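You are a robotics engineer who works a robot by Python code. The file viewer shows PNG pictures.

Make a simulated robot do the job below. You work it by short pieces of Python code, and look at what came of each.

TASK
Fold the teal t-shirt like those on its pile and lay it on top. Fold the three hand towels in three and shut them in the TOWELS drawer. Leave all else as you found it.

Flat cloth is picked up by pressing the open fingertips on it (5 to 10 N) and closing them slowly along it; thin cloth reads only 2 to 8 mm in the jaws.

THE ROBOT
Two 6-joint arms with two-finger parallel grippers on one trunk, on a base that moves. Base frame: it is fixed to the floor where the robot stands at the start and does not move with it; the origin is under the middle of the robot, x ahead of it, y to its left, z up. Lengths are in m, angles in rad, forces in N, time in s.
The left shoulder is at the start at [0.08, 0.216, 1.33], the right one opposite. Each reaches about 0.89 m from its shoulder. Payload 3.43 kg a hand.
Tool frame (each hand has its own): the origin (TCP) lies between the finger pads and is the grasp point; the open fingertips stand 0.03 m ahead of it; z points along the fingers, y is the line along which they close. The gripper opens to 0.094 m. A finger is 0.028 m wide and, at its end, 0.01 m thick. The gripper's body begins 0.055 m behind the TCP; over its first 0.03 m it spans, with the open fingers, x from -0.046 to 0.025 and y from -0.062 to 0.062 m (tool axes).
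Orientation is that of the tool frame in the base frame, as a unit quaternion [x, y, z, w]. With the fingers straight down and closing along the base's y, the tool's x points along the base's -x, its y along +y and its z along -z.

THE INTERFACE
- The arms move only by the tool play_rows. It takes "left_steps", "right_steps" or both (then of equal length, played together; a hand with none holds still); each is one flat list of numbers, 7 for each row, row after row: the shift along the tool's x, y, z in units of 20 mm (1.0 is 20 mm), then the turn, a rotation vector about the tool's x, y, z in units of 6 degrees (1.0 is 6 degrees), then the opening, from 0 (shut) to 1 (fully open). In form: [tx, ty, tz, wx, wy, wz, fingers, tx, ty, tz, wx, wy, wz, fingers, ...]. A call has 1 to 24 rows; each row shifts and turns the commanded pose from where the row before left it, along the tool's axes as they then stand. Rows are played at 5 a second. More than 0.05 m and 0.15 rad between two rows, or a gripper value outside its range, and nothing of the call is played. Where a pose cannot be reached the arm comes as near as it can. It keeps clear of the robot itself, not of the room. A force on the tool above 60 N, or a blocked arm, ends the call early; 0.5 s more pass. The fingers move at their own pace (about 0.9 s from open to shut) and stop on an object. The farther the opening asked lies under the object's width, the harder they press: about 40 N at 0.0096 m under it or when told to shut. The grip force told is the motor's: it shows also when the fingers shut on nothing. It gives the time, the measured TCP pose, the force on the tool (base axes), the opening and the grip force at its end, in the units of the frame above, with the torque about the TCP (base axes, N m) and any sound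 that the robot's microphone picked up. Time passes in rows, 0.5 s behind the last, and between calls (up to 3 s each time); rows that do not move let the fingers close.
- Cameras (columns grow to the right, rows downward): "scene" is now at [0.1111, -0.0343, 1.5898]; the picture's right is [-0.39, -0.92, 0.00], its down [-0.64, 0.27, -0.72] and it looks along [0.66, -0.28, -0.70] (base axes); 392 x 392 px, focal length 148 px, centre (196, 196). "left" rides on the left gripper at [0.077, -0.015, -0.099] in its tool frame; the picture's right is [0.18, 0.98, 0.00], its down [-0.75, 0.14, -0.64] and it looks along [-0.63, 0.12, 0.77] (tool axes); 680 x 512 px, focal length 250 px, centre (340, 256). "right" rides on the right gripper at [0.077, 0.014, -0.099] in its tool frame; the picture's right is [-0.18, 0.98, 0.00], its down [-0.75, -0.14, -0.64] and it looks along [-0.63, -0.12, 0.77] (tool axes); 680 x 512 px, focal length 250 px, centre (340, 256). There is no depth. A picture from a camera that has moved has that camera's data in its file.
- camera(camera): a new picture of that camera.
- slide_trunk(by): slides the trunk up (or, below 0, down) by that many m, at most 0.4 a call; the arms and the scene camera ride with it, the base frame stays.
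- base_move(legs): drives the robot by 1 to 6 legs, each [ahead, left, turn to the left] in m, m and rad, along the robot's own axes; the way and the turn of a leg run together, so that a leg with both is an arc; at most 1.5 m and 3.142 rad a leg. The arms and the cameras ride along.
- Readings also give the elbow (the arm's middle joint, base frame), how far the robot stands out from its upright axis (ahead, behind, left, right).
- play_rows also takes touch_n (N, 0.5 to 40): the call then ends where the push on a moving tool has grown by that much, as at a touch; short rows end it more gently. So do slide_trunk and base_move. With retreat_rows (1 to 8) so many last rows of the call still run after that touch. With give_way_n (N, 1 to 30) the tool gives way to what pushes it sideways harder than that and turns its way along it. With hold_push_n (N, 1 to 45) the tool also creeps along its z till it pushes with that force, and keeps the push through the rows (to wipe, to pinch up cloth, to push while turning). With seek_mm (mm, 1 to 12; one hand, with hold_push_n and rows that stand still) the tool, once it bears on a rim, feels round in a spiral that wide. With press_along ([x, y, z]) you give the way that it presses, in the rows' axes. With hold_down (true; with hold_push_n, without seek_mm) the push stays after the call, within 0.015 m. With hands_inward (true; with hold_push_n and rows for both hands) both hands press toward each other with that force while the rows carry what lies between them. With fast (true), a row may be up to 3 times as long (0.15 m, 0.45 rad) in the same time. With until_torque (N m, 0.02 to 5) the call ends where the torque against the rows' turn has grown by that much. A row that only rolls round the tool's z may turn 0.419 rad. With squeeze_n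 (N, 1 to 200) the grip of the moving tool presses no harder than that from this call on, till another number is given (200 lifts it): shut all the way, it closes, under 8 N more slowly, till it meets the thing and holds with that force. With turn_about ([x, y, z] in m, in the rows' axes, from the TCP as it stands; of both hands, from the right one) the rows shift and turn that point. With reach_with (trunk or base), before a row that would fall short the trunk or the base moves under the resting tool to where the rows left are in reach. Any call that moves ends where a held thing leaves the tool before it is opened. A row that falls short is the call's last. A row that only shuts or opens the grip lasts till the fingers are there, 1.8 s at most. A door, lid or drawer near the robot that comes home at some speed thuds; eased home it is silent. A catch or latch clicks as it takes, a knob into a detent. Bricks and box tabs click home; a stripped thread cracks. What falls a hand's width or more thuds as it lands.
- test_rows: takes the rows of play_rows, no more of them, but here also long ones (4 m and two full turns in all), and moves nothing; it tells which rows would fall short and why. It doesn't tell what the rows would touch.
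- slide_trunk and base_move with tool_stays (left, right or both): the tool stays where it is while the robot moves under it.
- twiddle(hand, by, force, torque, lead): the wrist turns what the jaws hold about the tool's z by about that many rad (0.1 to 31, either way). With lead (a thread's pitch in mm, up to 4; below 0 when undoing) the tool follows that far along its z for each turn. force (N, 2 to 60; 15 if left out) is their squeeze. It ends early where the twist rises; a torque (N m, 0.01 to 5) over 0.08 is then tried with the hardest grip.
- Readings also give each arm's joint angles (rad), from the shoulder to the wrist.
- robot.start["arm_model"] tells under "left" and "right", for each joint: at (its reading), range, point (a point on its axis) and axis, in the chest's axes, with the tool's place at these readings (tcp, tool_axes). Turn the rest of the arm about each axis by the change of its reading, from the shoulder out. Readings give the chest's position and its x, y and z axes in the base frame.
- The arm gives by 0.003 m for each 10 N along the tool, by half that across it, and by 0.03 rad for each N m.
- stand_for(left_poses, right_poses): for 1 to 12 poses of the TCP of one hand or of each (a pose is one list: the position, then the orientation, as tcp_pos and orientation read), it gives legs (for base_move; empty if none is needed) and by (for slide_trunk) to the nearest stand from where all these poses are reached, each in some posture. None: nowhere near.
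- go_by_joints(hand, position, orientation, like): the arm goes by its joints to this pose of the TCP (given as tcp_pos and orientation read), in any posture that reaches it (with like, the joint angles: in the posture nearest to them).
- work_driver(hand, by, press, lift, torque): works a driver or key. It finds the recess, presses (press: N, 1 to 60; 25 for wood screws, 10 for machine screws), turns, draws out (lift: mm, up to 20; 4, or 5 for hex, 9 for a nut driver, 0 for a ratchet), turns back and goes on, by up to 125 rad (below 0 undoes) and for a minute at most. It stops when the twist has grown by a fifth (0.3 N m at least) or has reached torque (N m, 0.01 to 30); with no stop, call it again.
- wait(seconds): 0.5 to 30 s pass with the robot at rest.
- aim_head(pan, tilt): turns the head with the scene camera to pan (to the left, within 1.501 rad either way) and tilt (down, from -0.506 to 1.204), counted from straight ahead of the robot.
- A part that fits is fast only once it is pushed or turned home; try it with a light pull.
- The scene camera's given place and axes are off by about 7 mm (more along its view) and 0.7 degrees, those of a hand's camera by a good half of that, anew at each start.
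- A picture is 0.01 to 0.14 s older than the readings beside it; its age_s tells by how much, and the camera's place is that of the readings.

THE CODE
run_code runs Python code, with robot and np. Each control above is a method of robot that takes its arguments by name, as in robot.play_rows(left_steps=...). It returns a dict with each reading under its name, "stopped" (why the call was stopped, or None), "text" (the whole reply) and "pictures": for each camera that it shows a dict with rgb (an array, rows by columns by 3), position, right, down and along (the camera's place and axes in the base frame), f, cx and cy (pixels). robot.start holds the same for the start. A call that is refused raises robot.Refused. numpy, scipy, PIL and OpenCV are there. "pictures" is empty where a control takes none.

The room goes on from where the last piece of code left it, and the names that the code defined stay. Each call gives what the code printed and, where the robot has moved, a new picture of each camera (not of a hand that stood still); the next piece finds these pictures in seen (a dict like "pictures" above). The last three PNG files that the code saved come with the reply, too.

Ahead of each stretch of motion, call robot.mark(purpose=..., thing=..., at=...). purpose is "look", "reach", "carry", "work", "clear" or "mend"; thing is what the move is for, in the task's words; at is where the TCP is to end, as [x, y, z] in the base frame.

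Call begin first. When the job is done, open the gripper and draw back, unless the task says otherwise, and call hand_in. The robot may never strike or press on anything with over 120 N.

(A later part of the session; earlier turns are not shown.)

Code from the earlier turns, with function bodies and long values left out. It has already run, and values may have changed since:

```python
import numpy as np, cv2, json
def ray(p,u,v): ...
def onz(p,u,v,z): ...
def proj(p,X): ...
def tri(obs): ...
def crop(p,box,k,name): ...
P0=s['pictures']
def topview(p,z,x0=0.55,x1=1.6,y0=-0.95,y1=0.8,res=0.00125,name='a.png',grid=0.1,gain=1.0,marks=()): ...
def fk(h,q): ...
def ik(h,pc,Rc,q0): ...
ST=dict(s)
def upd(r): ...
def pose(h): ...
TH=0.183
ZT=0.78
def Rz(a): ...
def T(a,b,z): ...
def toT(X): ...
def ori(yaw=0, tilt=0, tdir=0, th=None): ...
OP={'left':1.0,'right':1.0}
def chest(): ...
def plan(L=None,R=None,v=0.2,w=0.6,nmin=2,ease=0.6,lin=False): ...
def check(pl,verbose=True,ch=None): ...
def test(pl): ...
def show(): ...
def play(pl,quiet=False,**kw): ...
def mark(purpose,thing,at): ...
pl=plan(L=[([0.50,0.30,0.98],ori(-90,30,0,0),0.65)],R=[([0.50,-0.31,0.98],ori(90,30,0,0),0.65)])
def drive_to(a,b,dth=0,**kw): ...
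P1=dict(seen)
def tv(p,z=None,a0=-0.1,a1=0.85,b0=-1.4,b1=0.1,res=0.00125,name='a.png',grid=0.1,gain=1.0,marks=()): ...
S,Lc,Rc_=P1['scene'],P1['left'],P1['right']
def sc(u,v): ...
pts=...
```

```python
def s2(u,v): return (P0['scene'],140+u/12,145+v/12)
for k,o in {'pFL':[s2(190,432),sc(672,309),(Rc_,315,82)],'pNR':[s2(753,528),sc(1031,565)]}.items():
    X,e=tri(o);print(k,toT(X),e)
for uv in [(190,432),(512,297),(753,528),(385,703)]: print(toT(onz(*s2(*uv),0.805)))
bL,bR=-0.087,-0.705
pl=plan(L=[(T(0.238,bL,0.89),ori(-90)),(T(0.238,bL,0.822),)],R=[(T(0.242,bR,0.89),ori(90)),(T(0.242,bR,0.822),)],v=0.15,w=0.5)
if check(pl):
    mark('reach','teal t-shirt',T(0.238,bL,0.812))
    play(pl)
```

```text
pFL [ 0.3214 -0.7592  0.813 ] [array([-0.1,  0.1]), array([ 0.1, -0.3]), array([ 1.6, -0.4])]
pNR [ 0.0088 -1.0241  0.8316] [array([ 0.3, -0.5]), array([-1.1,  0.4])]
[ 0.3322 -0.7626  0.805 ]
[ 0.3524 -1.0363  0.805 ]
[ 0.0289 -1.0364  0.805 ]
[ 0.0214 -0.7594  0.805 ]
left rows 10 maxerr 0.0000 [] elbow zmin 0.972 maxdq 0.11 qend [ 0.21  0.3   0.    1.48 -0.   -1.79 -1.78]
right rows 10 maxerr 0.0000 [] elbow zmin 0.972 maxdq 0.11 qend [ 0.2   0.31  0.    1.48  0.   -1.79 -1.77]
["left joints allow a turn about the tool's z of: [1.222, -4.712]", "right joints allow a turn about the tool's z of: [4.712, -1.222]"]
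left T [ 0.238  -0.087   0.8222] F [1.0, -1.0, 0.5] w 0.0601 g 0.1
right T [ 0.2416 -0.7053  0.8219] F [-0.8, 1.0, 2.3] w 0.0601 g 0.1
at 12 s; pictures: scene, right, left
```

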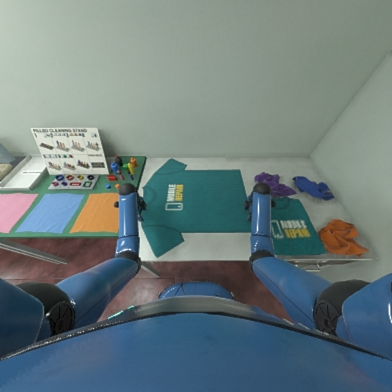

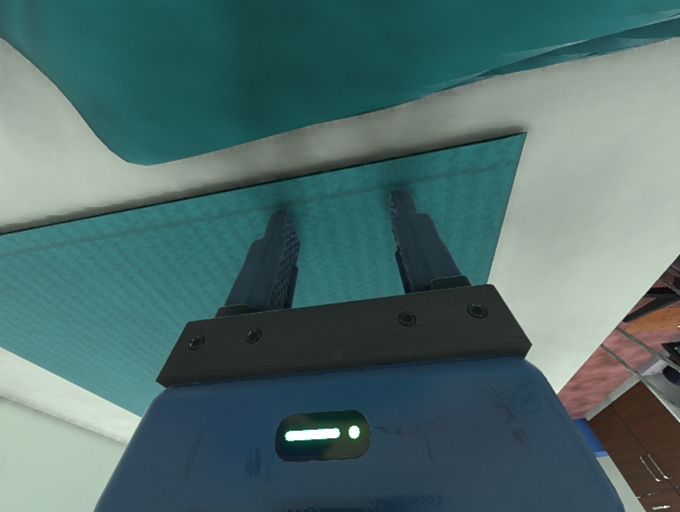

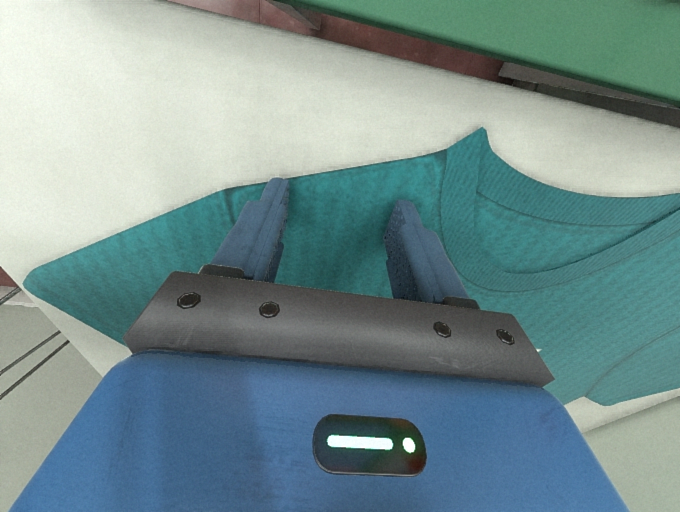

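```python
def pinch(hands,n=7,wait=5,nclose=8,first=None):
    pl={}
    for h in hands:
        os=[OP[h]]*wait+list(np.linspace(OP[h],0,nclose+1)[1:])+[0,0]
        pl[h]=dict(rows=np.array([[0,0,0,0,0,0,o] for o in os],float))
    return play(pl,hold_push_n=n)
mark('work','teal t-shirt',T(0.238,bL,0.81))
r=pinch(['left','right'],wait=7)
print(r['clock'])
```

```text
["left joints allow a turn about the tool's z of: [1.222, -4.712]", "right joints allow a turn about the tool's z of: [4.712, -1.222]"]
left T [ 0.2385 -0.0875  0.8123] F [2.4, -0.9, 6.9] w 0.0064 g 16.0
right T [ 0.2424 -0.7055  0.8127] F [-1.6, 0.4, 6.9] w 0.0044 g 6.5
22.4
at 22 s; pictures: scene, right, left
```

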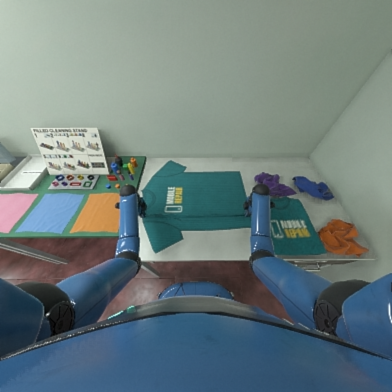

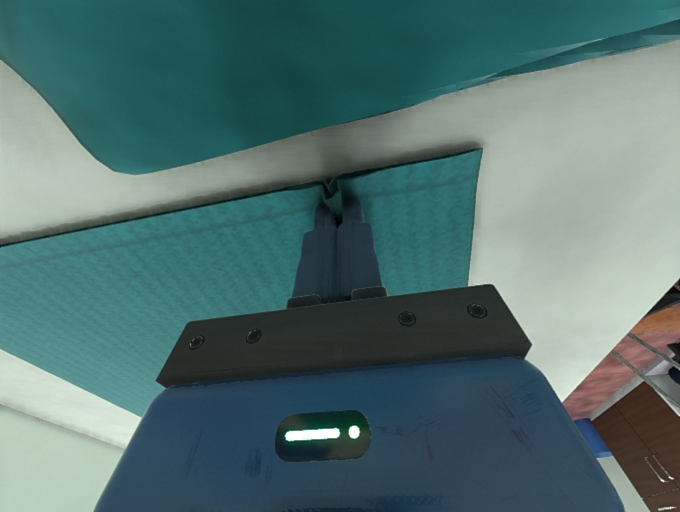

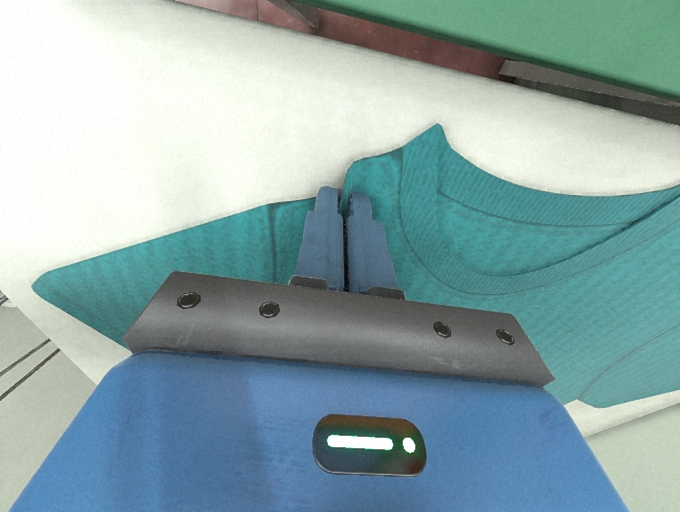

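```python
def two(seq,bL,bR,da=0.0):
    L=[(T(a,bL,z),ori(-90,t,0),o) for a,z,t,o in seq];R=[(T(a+da,bR,z),ori(90,t,0),o) for a,z,t,o in seq];return dict(L=L,R=R)
bL,bR=-0.085,-0.708
pl=plan(**two([(0.245,0.85,3,0),(0.30,0.96,22,0),(0.385,1.05,35,0)],bL,bR,0.003),v=0.16,w=0.5)
if check(pl):
    mark('work','teal t-shirt',T(0.385,bL,1.05))
    play(pl)
```

```text
left rows 12 maxerr 0.0000 [] elbow zmin 0.995 maxdq 0.08 qend [ 0.2   0.56  0.    1.7   0.12 -1.66 -1.73]
right rows 12 maxerr 0.0000 [] elbow zmin 0.995 maxdq 0.09 qend [ 0.2   0.56  0.    1.71  0.11 -1.66 -1.72]
["left joints allow a turn about the tool's z of: [1.222, -4.712]", "right joints allow a turn about the tool's z of: [4.712, -1.222]"]
left T [ 0.3857 -0.086   1.0462] F [2.4, -0.5, -1.4] w 0.0062 g 14.9
right T [ 0.3885 -0.7072  1.0474] F [-5.2, 2.1, -0.9] w 0.0042 g 6.1
at 25 s; pictures: scene, right, left
```

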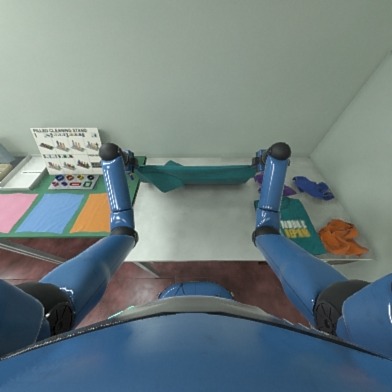

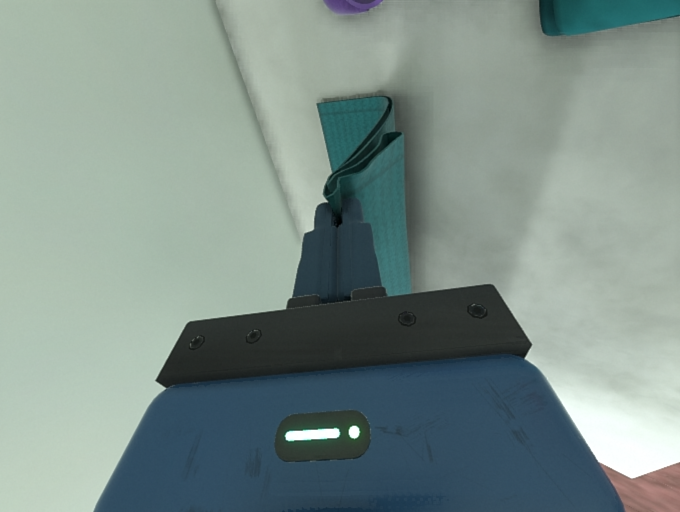

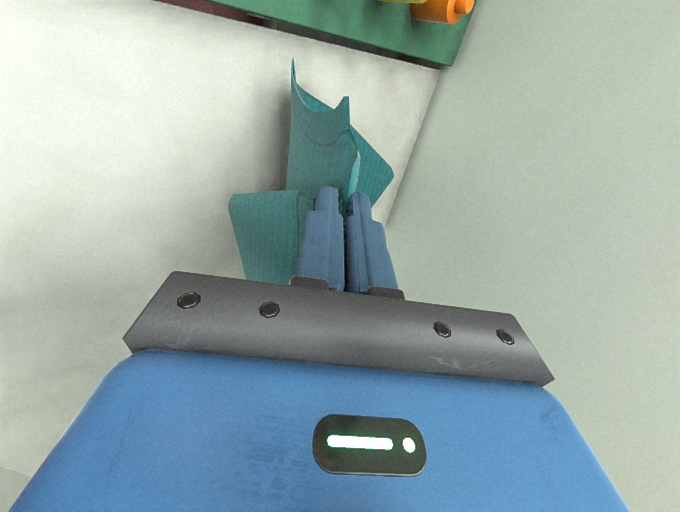

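```python
crop(seen['scene'],(100,130,300,230),6,'a.png')
crop(seen['left'],(200,40,440,290),4,'b.png')
crop(seen['right'],(260,70,460,300),4,'c.png')
X,e=tri([(seen['scene'],164,192),(seen['left'],231,196)]);print(toT(X),e)
```

```text
[ 0.3977 -0.1861  0.8039] [array([-0.2,  0.3]), array([1.5, 0.8])]
at 25 s; pictures: a.png, b.png, c.png
```

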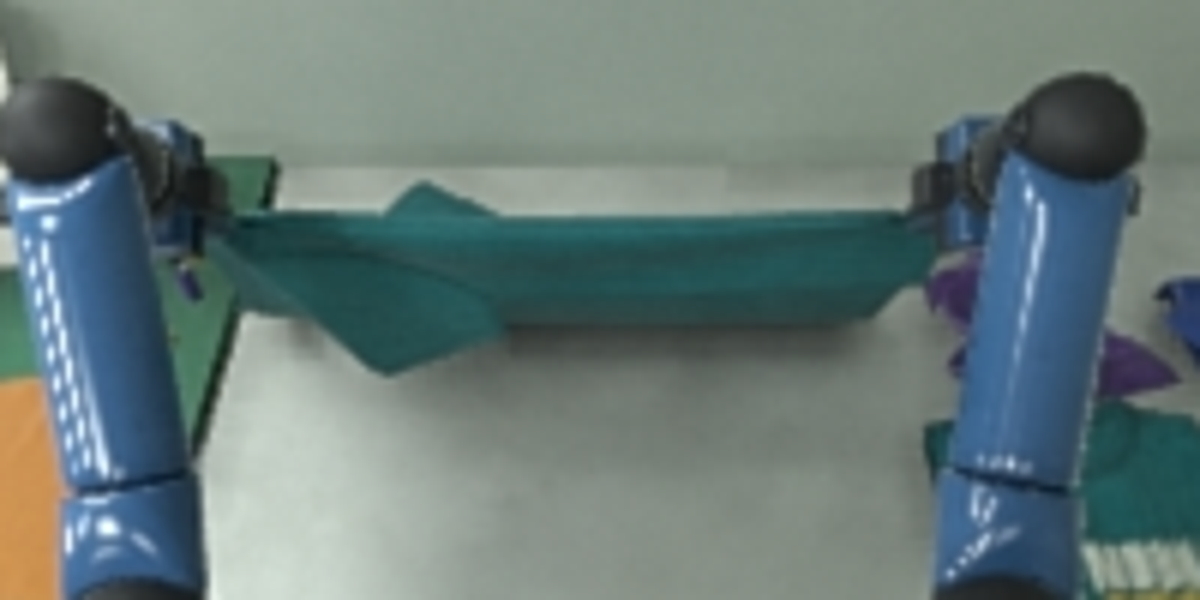

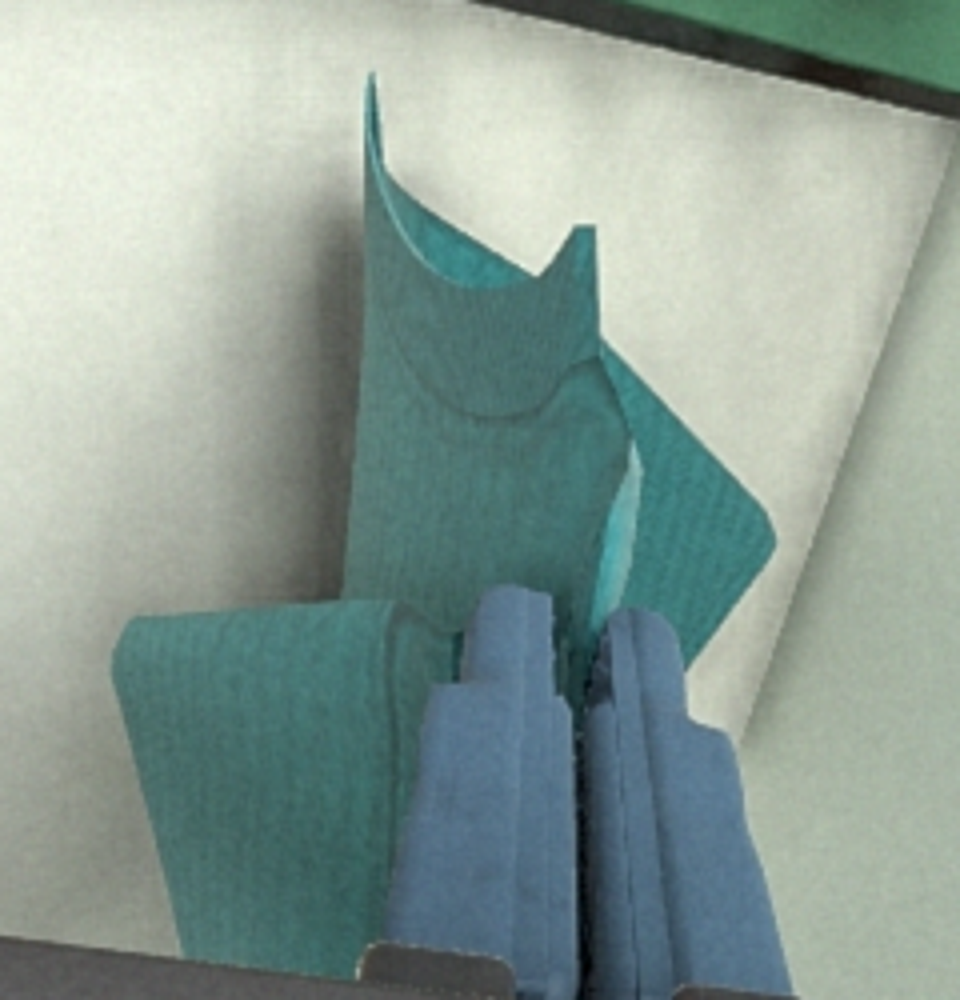

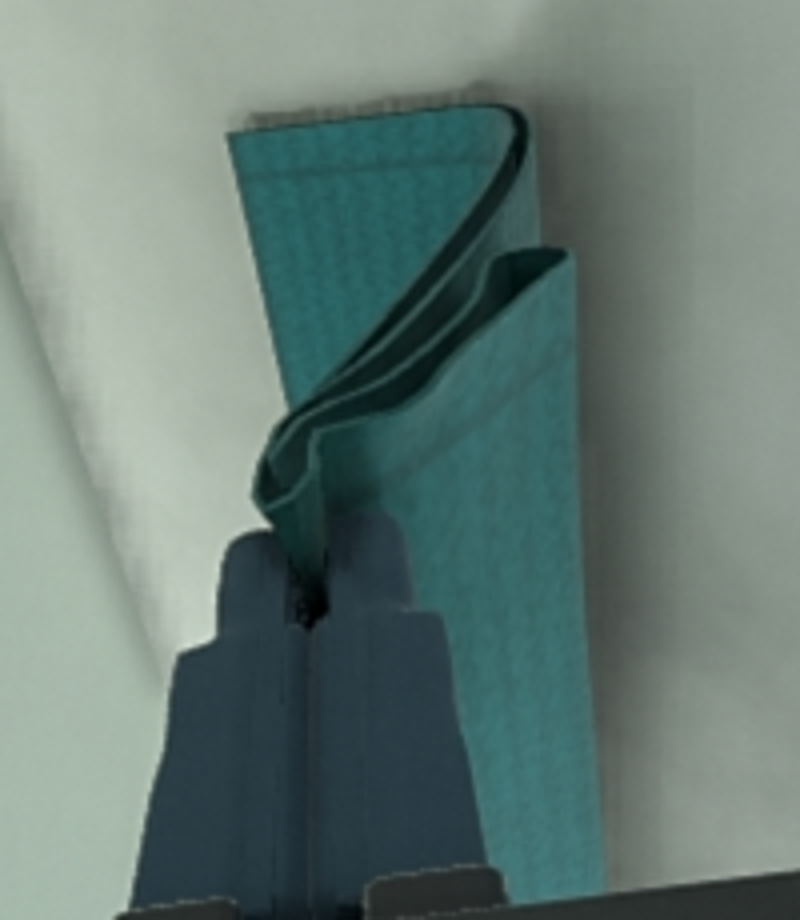

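```python
pl=plan(**two([(0.365,1.018,37,0),(0.25,0.915,42,0),(0.15,0.832,45,0),(0.125,0.821,45,0)],bL,bR,0.003),v=0.13,w=0.5)
if check(pl):
    mark('work','teal t-shirt',T(0.125,bL,0.821))
    play(pl)
```

```text
left rows 16 maxerr 0.0000 [] elbow zmin 0.965 maxdq 0.07 qend [ 0.47 -0.39  0.    2.03  0.4  -0.96 -2.16]
right rows 16 maxerr 0.0000 [] elbow zmin 0.965 maxdq 0.07 qend [ 0.45 -0.39  0.    2.03  0.39 -0.95 -2.13]
["left hand out of reach, approached as far as the arm can: row 16 (row 16: the arm would meet the robot's body; short by 0.008 m and 0.0 rad)", "right hand out of reach, approached as far as the arm can: row 16 (row 16: the arm would meet the robot's body; short by 0.008 m and 0.0 rad)", "left joints allow a turn about the tool's z of: [0.873, -5.061]", "right joints allow a turn about the tool's z of: [5.061, -0.873]"]
left T [ 0.1352 -0.084   0.823 ] F [1.9, -1.2, -0.1] w 0.0051 g 40.4
right T [ 0.136  -0.7061  0.8241] F [-2.2, 1.6, -0.1] w 0.0042 g 6.1
at 29 s; pictures: scene, right, left
```

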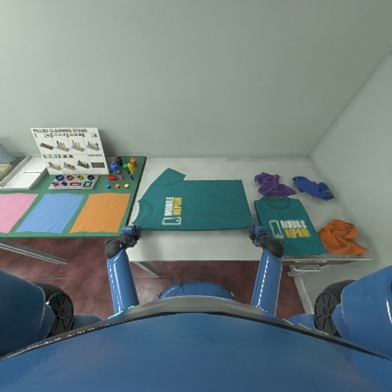

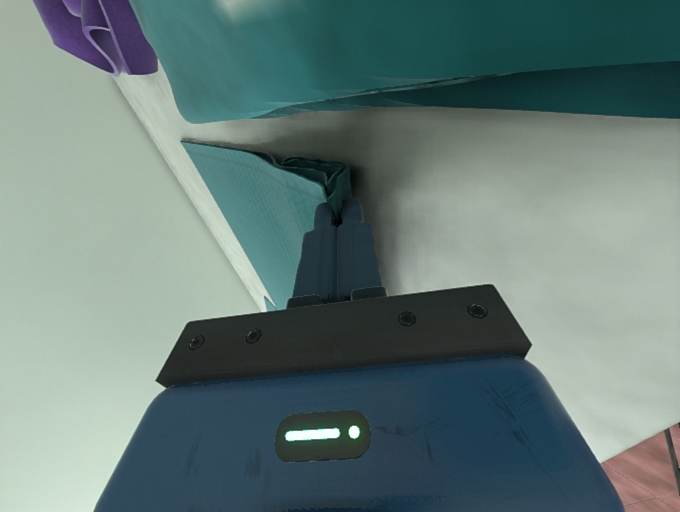

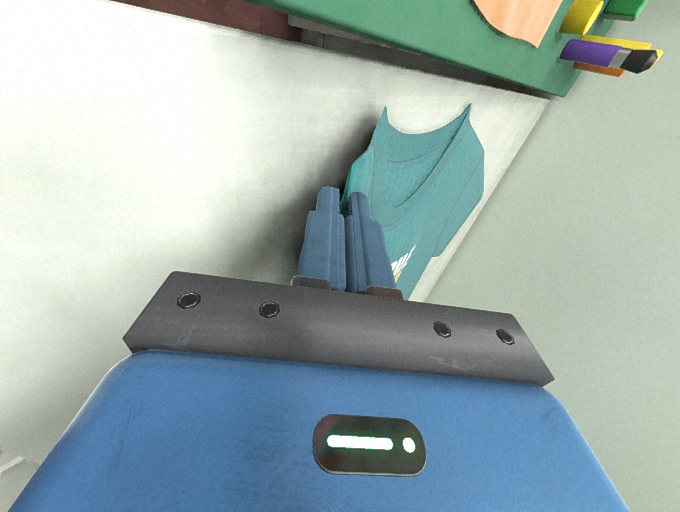

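```python
tv(seen['scene'],0.785,b0=-1.15,res=0.001,a0=-0.05,a1=0.75)
crop(seen['right'],(170,100,430,260),4,'b.png')
crop(seen['left'],(290,80,510,300),4,'c.png')
```

```text
at 29 s; pictures: a.png, b.png, c.png
```

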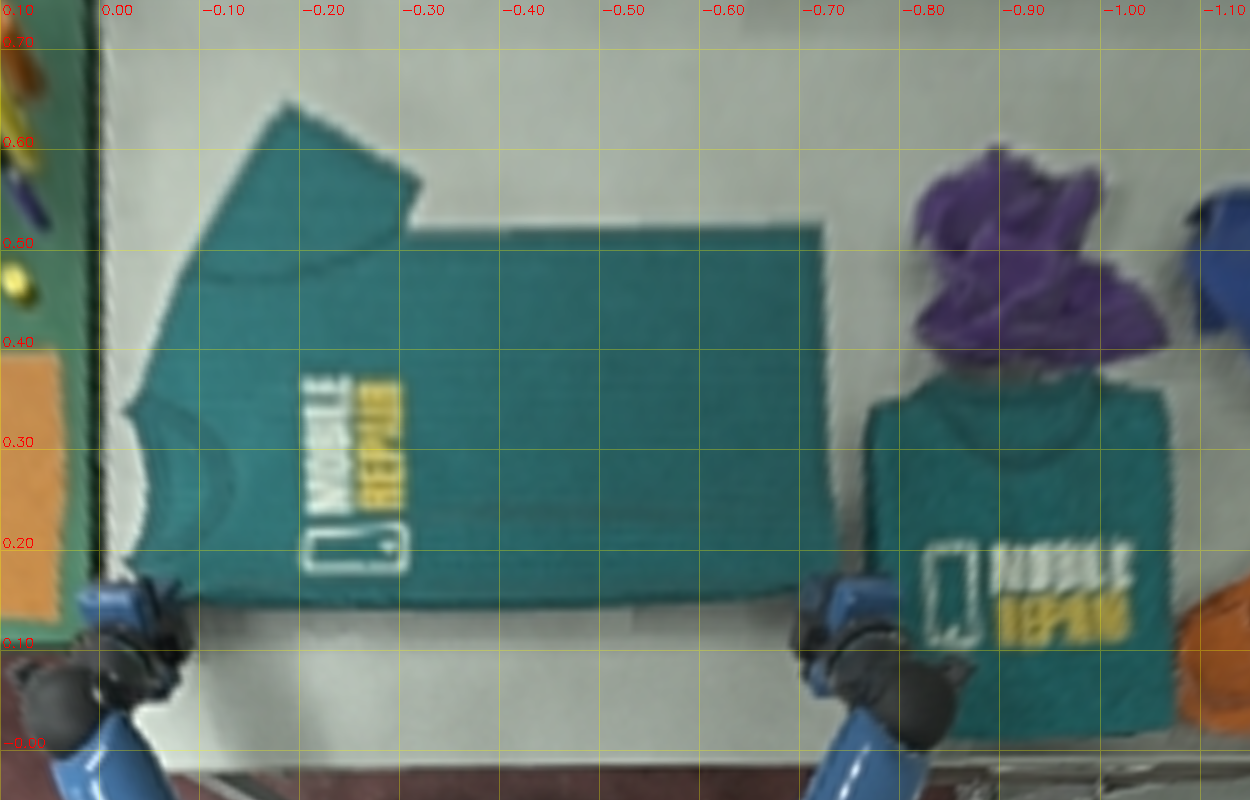

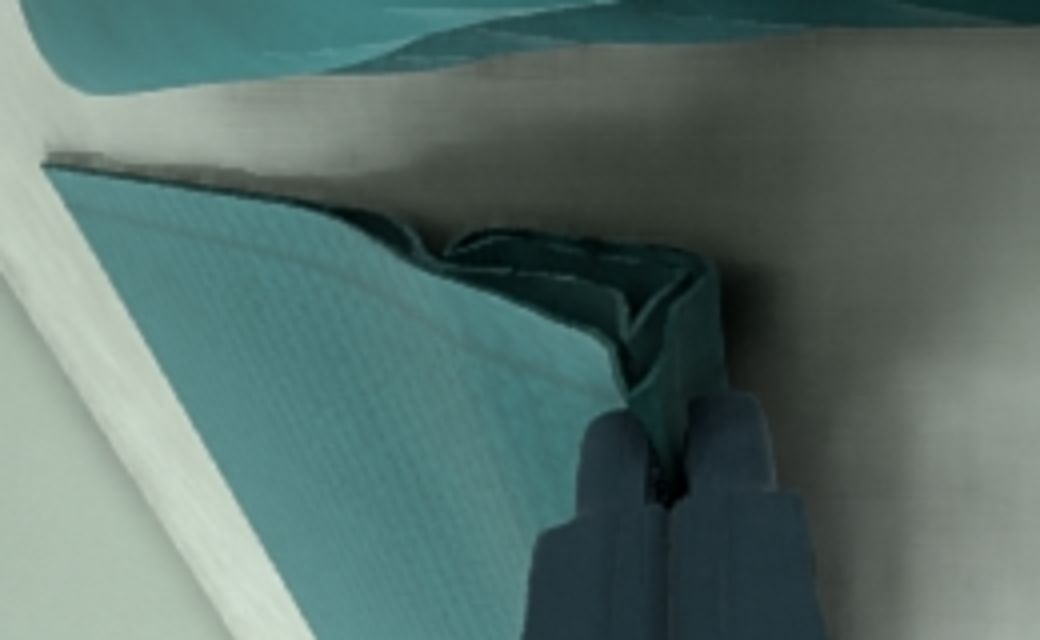

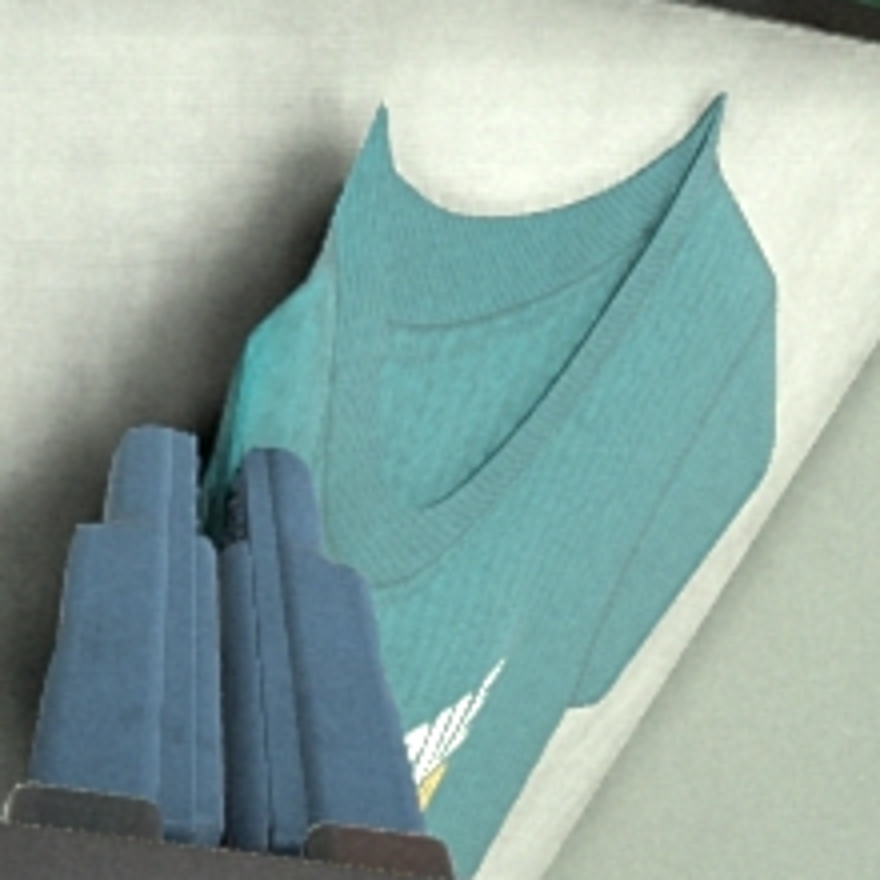

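```python
def reach(h,pT,Rm,a,b,zc,dth=0,q0=None):
    c=T(a,b,zc);Rc=Rz(TH+dth)
    q,e=ik(h,Rc.T@(T(*pT)-c),Rc.T@Rm,np.array([0.2,0.3,0,1.6,0,-1.7,0.]) if q0 is None else q0)
    return np.round(q,2),round(e,4),np.round(fk(h,q)[2][3],2)
for D,zc in[(0.29,1.25),(0.26,1.29),(0.24,1.33),(0.22,1.38)]:
    print(D,zc)
    for pT,t in[((0.42,-0.70,0.812),0),((0.17,-0.70,1.03),35),((0.17,-0.70,1.03),45),((0.17,-0.70,1.03),55),((0.28,-0.70,0.94),20)]:
        print('  ',pT,t,reach('right',pT,ori(90,t,0),-D,-0.40,zc,q0=np.array(ST['right_joint angles'])))
pl=plan(**two([(0.135,0.825,44,0.25),(0.125,0.85,36,0.3),(0.16,0.905,25,0.5),(0.33,0.91,8,0.65)],bL,-0.703,0.003),v=0.17,w=0.5)
check(pl);test(pl)
```

```text
0.29 1.25
   (0.42, -0.7, 0.812) 0 (array([ 0.13,  0.99,  0.  ,  0.5 ,  0.  , -1.49, -1.7 ]), np.float64(0.0), array([ 0.4 , -0.26, -0.17]))
   (0.17, -0.7, 1.03) 35 (array([ 0.32,  0.16,  0.  ,  2.55,  0.22, -2.01, -1.72]), np.float64(0.0251), array([ 0.17, -0.25, -0.35]))
   (0.17, -0.7, 1.03) 45 (array([ 0.35,  0.17,  0.  ,  2.57,  0.27, -1.98, -1.72]), np.float64(0.0057), array([ 0.17, -0.25, -0.35]))
   (0.17, -0.7, 1.03) 55 (array([ 0.4 ,  0.04,  0.  ,  2.57,  0.35, -1.7 , -1.77]), np.float64(0.0159), array([ 0.13, -0.24, -0.36]))
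   (0.28, -0.7, 0.94) 20 (array([ 0.2 ,  0.41,  0.  ,  1.95,  0.08, -2.01, -1.73]), np.float64(0.002), array([ 0.25, -0.25, -0.32]))
0.26 1.29
   (0.42, -0.7, 0.812) 0 (array([ 0.14,  0.82,  0.  ,  0.69,  0.  , -1.52, -1.71]), np.float64(0.0), array([ 0.37, -0.26, -0.22]))
   (0.17, -0.7, 1.03) 35 (array([ 0.35,  0.06,  0.  ,  2.57,  0.23, -2.01, -1.76]), np.float64(0.0093), array([ 0.13, -0.24, -0.36]))
   (0.17, -0.7, 1.03) 45 (array([ 0.41, -0.01,  0.  ,  2.57,  0.32, -1.83, -1.79]), np.float64(0.0159), array([ 0.11, -0.23, -0.36]))
   (0.17, -0.7, 1.03) 55 (array([ 0.47, -0.16,  0.  ,  2.57,  0.42, -1.51, -1.88]), np.float64(0.0198), array([ 0.06, -0.21, -0.36]))
   (0.28, -0.7, 0.94) 20 (array([ 0.21,  0.28,  0.  ,  2.01,  0.08, -1.94, -1.74]), np.float64(0.0), array([ 0.21, -0.24, -0.34]))
0.24 1.33
   (0.42, -0.7, 0.812) 0 (array([ 0.14,  0.76,  0.  ,  0.7 ,  0.  , -1.45, -1.72]), np.float64(0.0), array([ 0.35, -0.26, -0.24]))
   (0.17, -0.7, 1.03) 35 (array([ 0.38, -0.07,  0.  ,  2.57,  0.23, -1.92, -1.81]), np.float64(0.0029), array([ 0.09, -0.22, -0.36]))
   (0.17, -0.7, 1.03) 45 (array([ 0.44, -0.19,  0.  ,  2.57,  0.33, -1.64, -1.87]), np.float64(0.0108), array([ 0.05, -0.2 , -0.36]))
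   (0.17, -0.7, 1.03) 55 (array([ 0.5 , -0.34,  0.  ,  2.57,  0.43, -1.35, -1.97]), np.float64(0.0084), array([ 0.  , -0.17, -0.35]))
   (0.28, -0.7, 0.94) 20 (array([ 0.22,  0.17,  0.  ,  2.01,  0.08, -1.84, -1.76]), np.float64(0.0), array([ 0.18, -0.24, -0.35]))
0.22 1.38
   (0.42, -0.7, 0.812) 0 (array([ 0.15,  0.73,  0.  ,  0.58,  0.  , -1.31, -1.72]), np.float64(0.0), array([ 0.35, -0.26, -0.25]))
   (0.17, -0.7, 1.03) 35 (array([ 0.41, -0.25,  0.  ,  2.53,  0.23, -1.7 , -1.88]), np.float64(0.0), array([ 0.03, -0.19, -0.36]))
   (0.17, -0.7, 1.03) 45 (array([ 0.47, -0.38,  0.  ,  2.54,  0.33, -1.44, -1.96]), np.float64(0.0), array([-0.01, -0.17, -0.35]))
   (0.17, -0.7, 1.03) 55 (array([ 0.54, -0.49,  0.  ,  2.51,  0.47, -1.18, -2.09]), np.float64(0.0), array([-0.04, -0.15, -0.34]))
   (0.28, -0.7, 0.94) 20 (array([ 0.24,  0.07,  0.  ,  1.98,  0.08, -1.7 , -1.78]), np.float64(0.0), array([ 0.14, -0.23, -0.36]))
left rows 12 maxerr 0.0000 [] elbow zmin 0.966 maxdq 0.24 qend [ 0.18  0.53  0.    1.41  0.03 -1.8  -1.75]
right rows 12 maxerr 0.0000 [] elbow zmin 0.966 maxdq 0.24 qend [ 0.17  0.52  0.    1.41  0.02 -1.8  -1.73]
every row is in reach
at 29 s; pictures: scene
```

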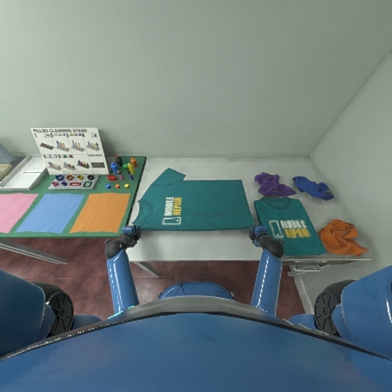

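```python
def go(L=None,R=None,force=False,**kw):
    pk={k:kw.pop(k) for k in('v','w','ease','lin','nmin') if k in kw}
    pl=plan(L=L,R=R,**pk)
    if check(pl) or force: return play(pl,**kw)
    print('NOT PLAYED');return None
def addhold(pl,pre=0,post=0,o=None):
    for h,d in pl.items():
        oo=OP[h] if o is None else (o[h] if isinstance(o,dict) else o)
        d['rows']=np.vstack([[[0,0,0,0,0,0,oo]]*pre,d['rows']]) if pre else d['rows']
        if post: d['rows']=np.vstack([d['rows'],[[0,0,0,0,0,0,d['rows'][-1][6]]]*post])
    return pl
OP['left']=OP['right']=0.25
pl=plan(**two([(0.125,0.85,36,0.3),(0.16,0.905,25,0.5),(0.365,0.90,3,0.65)],bL,-0.703,0.006),v=0.18,w=0.5)
if check(pl):
    mark('clear','teal t-shirt',T(0.365,bL,0.90))
    play(addhold(pl,pre=3))
    mark('reach','teal t-shirt',T(0.41,bL,0.90))
    drive_to(-0.25,-0.40);show()
```

```text
left rows 12 maxerr 0.0000 [] elbow zmin 0.966 maxdq 0.23 qend [ 0.17  0.69  0.    1.1   0.01 -1.74 -1.74]
right rows 12 maxerr 0.0000 [] elbow zmin 0.966 maxdq 0.24 qend [ 0.16  0.69  0.    1.09  0.01 -1.73 -1.72]
["left joints allow a turn about the tool's z of: [1.222, -4.712]", "right joints allow a turn about the tool's z of: [4.712, -1.222]"]
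left T [ 0.3651 -0.0858  0.8998] F [0.7, -1.1, 1.2] w 0.062 g 0.0
right T [ 0.3717 -0.7027  0.8995] F [-1.6, 0.7, 1.1] w 0.0623 g 0.1
base [-0.2513 -0.3961  0.    ] -0.0020000000000000018 None [0.71, 0.36, 0.42, 0.41]
left T [ 0.4096 -0.0858  0.8999] F [0.6, -0.7, 0.9] w 0.062 g 0.0
right T [ 0.4133 -0.703   0.8997] F [-2.2, -0.6, -0.5] w 0.0623 g 0.0
at 35 s; pictures: scene, right, left
```

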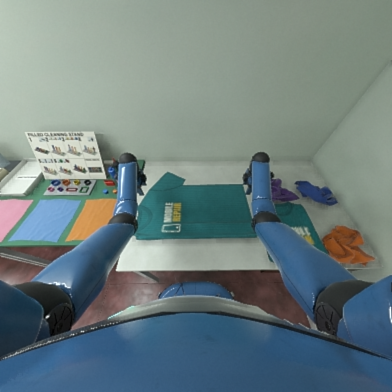

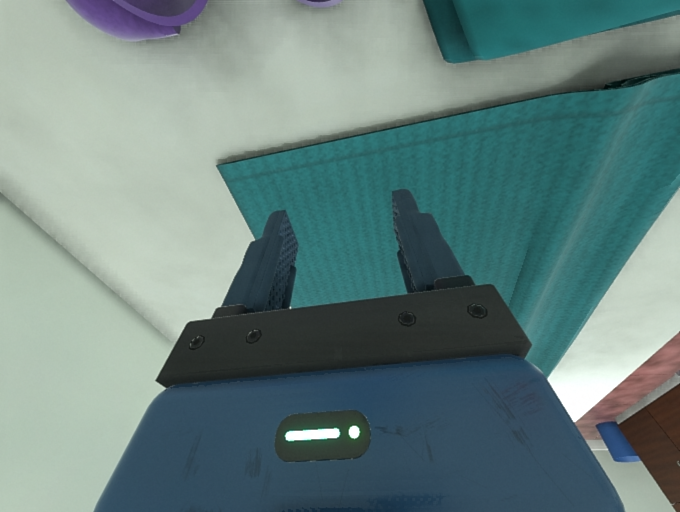

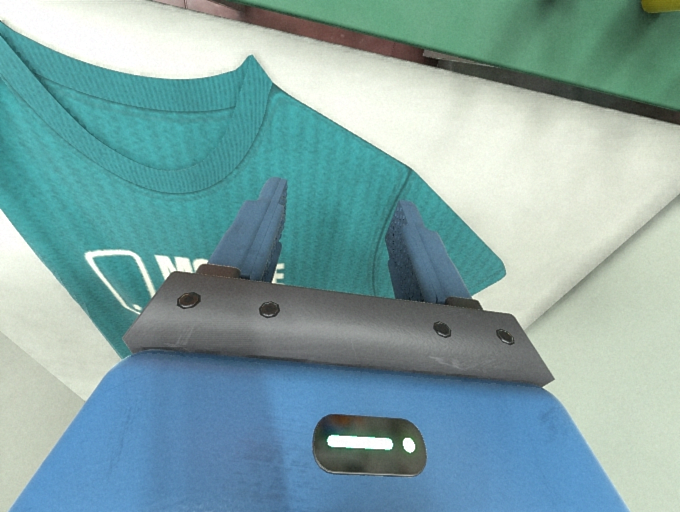

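```python
tv(seen['scene'],0.785,b0=-1.15,res=0.001,a0=-0.05,a1=0.75)
tv(seen['left'],0.785,a0=0.05,a1=0.7,b0=-0.4,b1=0.05,res=0.0008,name='b.png',grid=0.05)
tv(seen['right'],0.785,a0=0.05,a1=0.7,b0=-0.85,b1=-0.4,res=0.0008,name='c.png',grid=0.05);
```

```text
at 35 s; pictures: a.png, b.png, c.png
```

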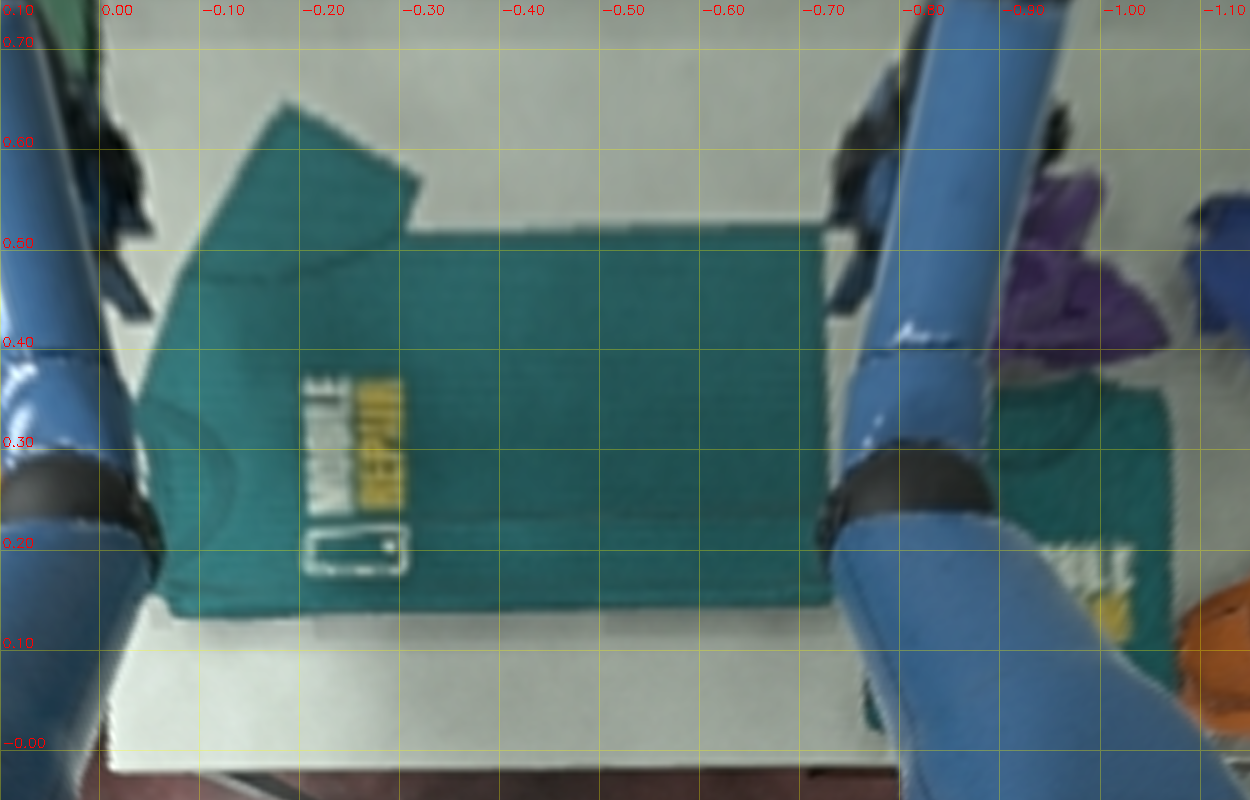

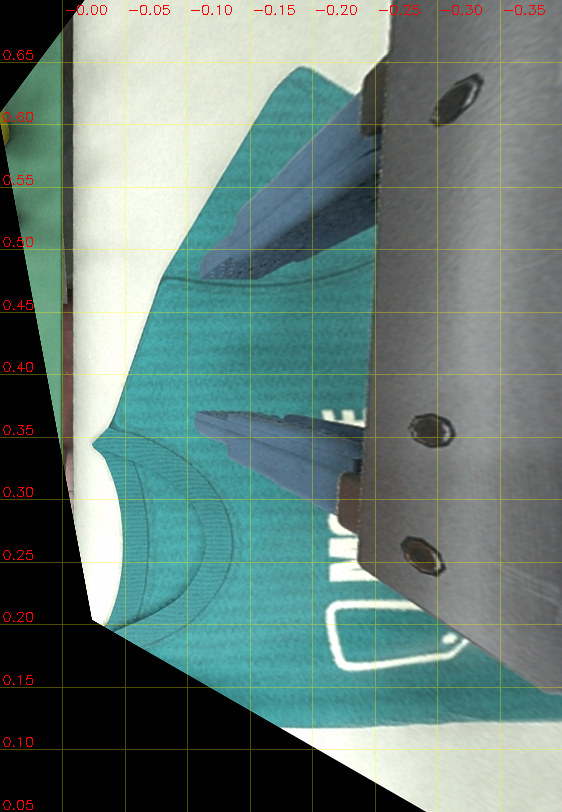

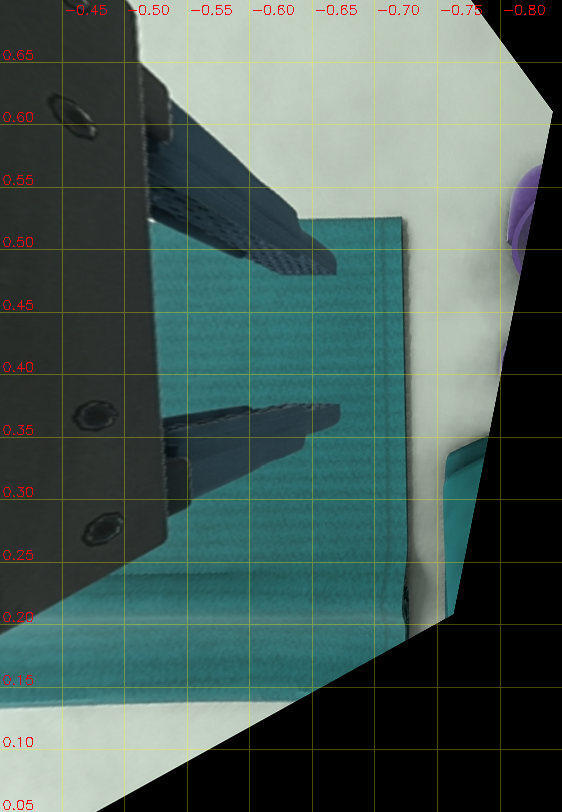

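```python
bL,bR=-0.084,-0.703
mark('reach','teal t-shirt',T(0.407,bL,0.812))
r=go(L=[(T(0.407,bL,0.818),ori(-90))],R=[(T(0.421,bR,0.818),ori(90))],v=0.12)
if r and not r['stopped']:
    mark('work','teal t-shirt',T(0.407,bL,0.812))
    r=pinch(['left','right'],n=8,wait=4)
```

```text
left rows 6 maxerr 0.0000 [] elbow zmin 1.073 maxdq 0.09 qend [ 0.17  0.74  0.    0.75 -0.   -1.49 -1.74]
right rows 6 maxerr 0.0000 [] elbow zmin 1.075 maxdq 0.12 qend [ 0.15  0.81  0.    0.61  0.   -1.42 -1.72]
["left joints allow a turn about the tool's z of: [1.222, -4.712]", "right joints allow a turn about the tool's z of: [4.712, -1.222]"]
left T [ 0.4061 -0.0841  0.8179] F [0.7, -1.3, 0.2] w 0.062 g 0.1
right T [ 0.4205 -0.7032  0.8185] F [-0.7, -1.8, 0.0] w 0.0623 g 0.0
["left joints allow a turn about the tool's z of: [1.222, -4.712]", "right joints allow a turn about the tool's z of: [4.712, -1.222]"]
left T [ 0.4068 -0.0836  0.8123] F [0.1, -0.9, 8.2] w 0.0057 g 39.4
right T [ 0.4205 -0.7034  0.8126] F [-1.1, 0.0, 8.3] w 0.0057 g 38.7
at 42 s; pictures: scene, right, left
```

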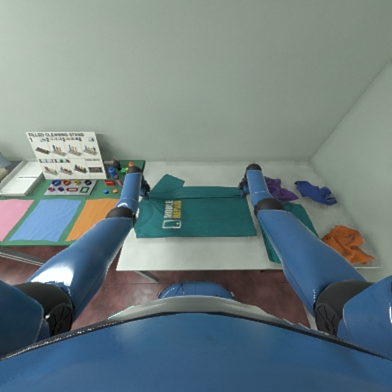

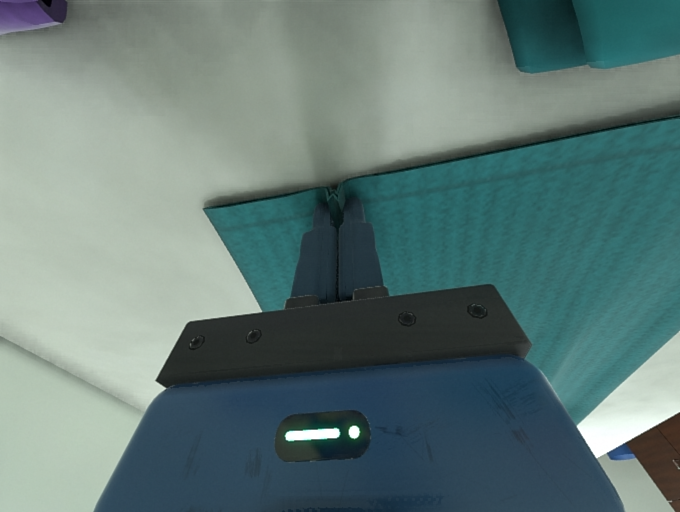

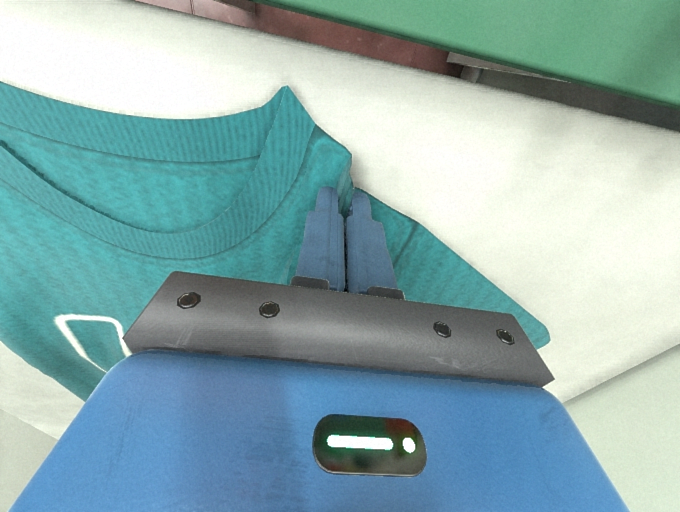

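```python
tv(seen['scene'],0.785,b0=-1.15,res=0.001,a0=-0.05,a1=0.75)
bL,bR=-0.082,-0.706
seq=[(0.385,0.85,4,0),(0.29,0.945,18,0),(0.205,1.02,31,0),(0.178,1.035,33,0)]
pl=plan(**two(seq,bL,bR,0.014),v=0.15,w=0.5)
check(pl);test(pl)
```

```text
left rows 13 maxerr 0.0000 [] elbow zmin 0.968 maxdq 0.23 qend [ 0.39  0.02  0.    2.5   0.23 -1.98 -1.81]
right rows 13 maxerr 0.0000 [] elbow zmin 0.970 maxdq 0.25 qend [ 0.36  0.05  0.    2.47  0.21 -1.97 -1.79]
every row is in reach
at 42 s; pictures: scene, a.png
```

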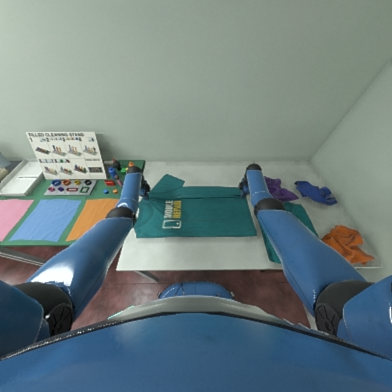

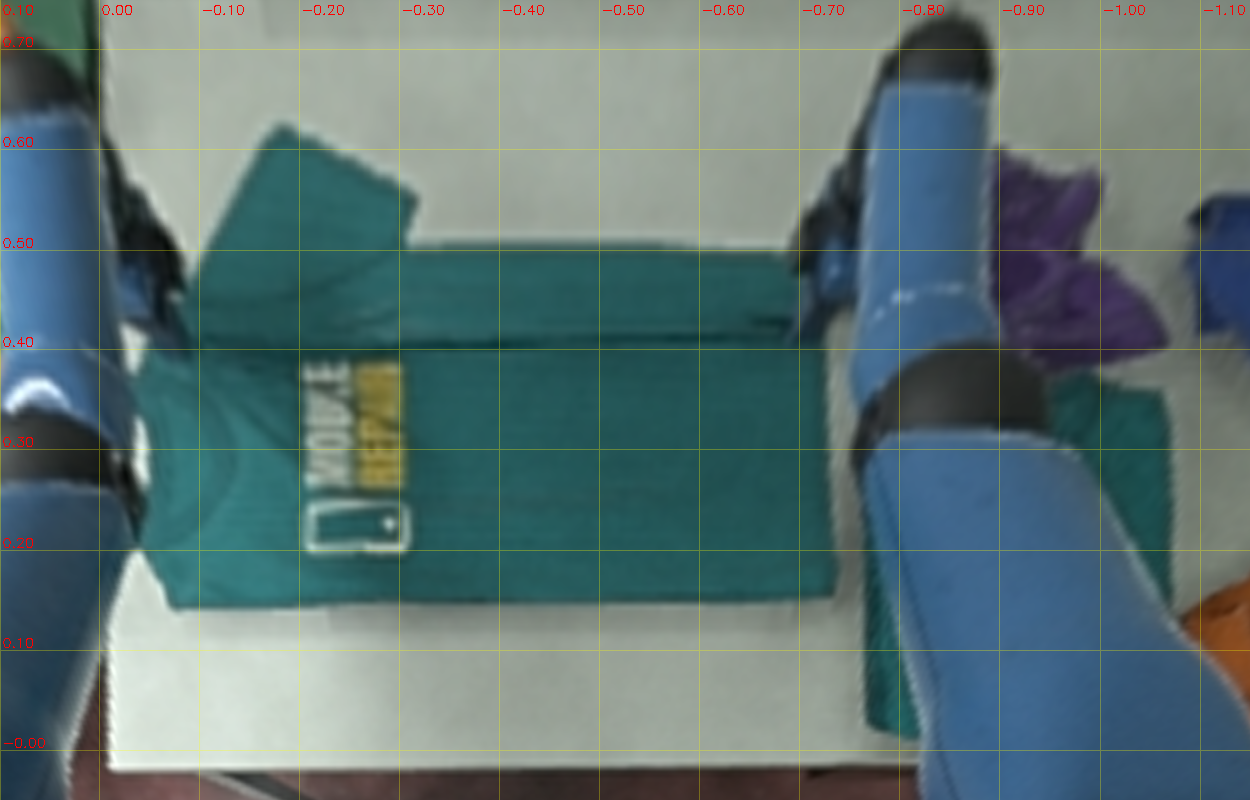

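```python
mark('work','teal t-shirt',T(0.178,bL,1.035))
play(pl)
crop(robot.camera(camera='scene')['pictures']['scene'],(100,160,300,280),6,'a.png')
```

```text
["left joints allow a turn about the tool's z of: [1.047, -4.712]", "right joints allow a turn about the tool's z of: [4.712, -1.047]"]
left T [ 0.1778 -0.0839  1.0301] F [1.7, -0.7, -0.7] w 0.0053 g 36.9
right T [ 0.1919 -0.7067  1.0318] F [-0.5, 2.0, -1.9] w 0.0053 g 37.2
at 45 s; pictures: scene, right, left, a.png
```

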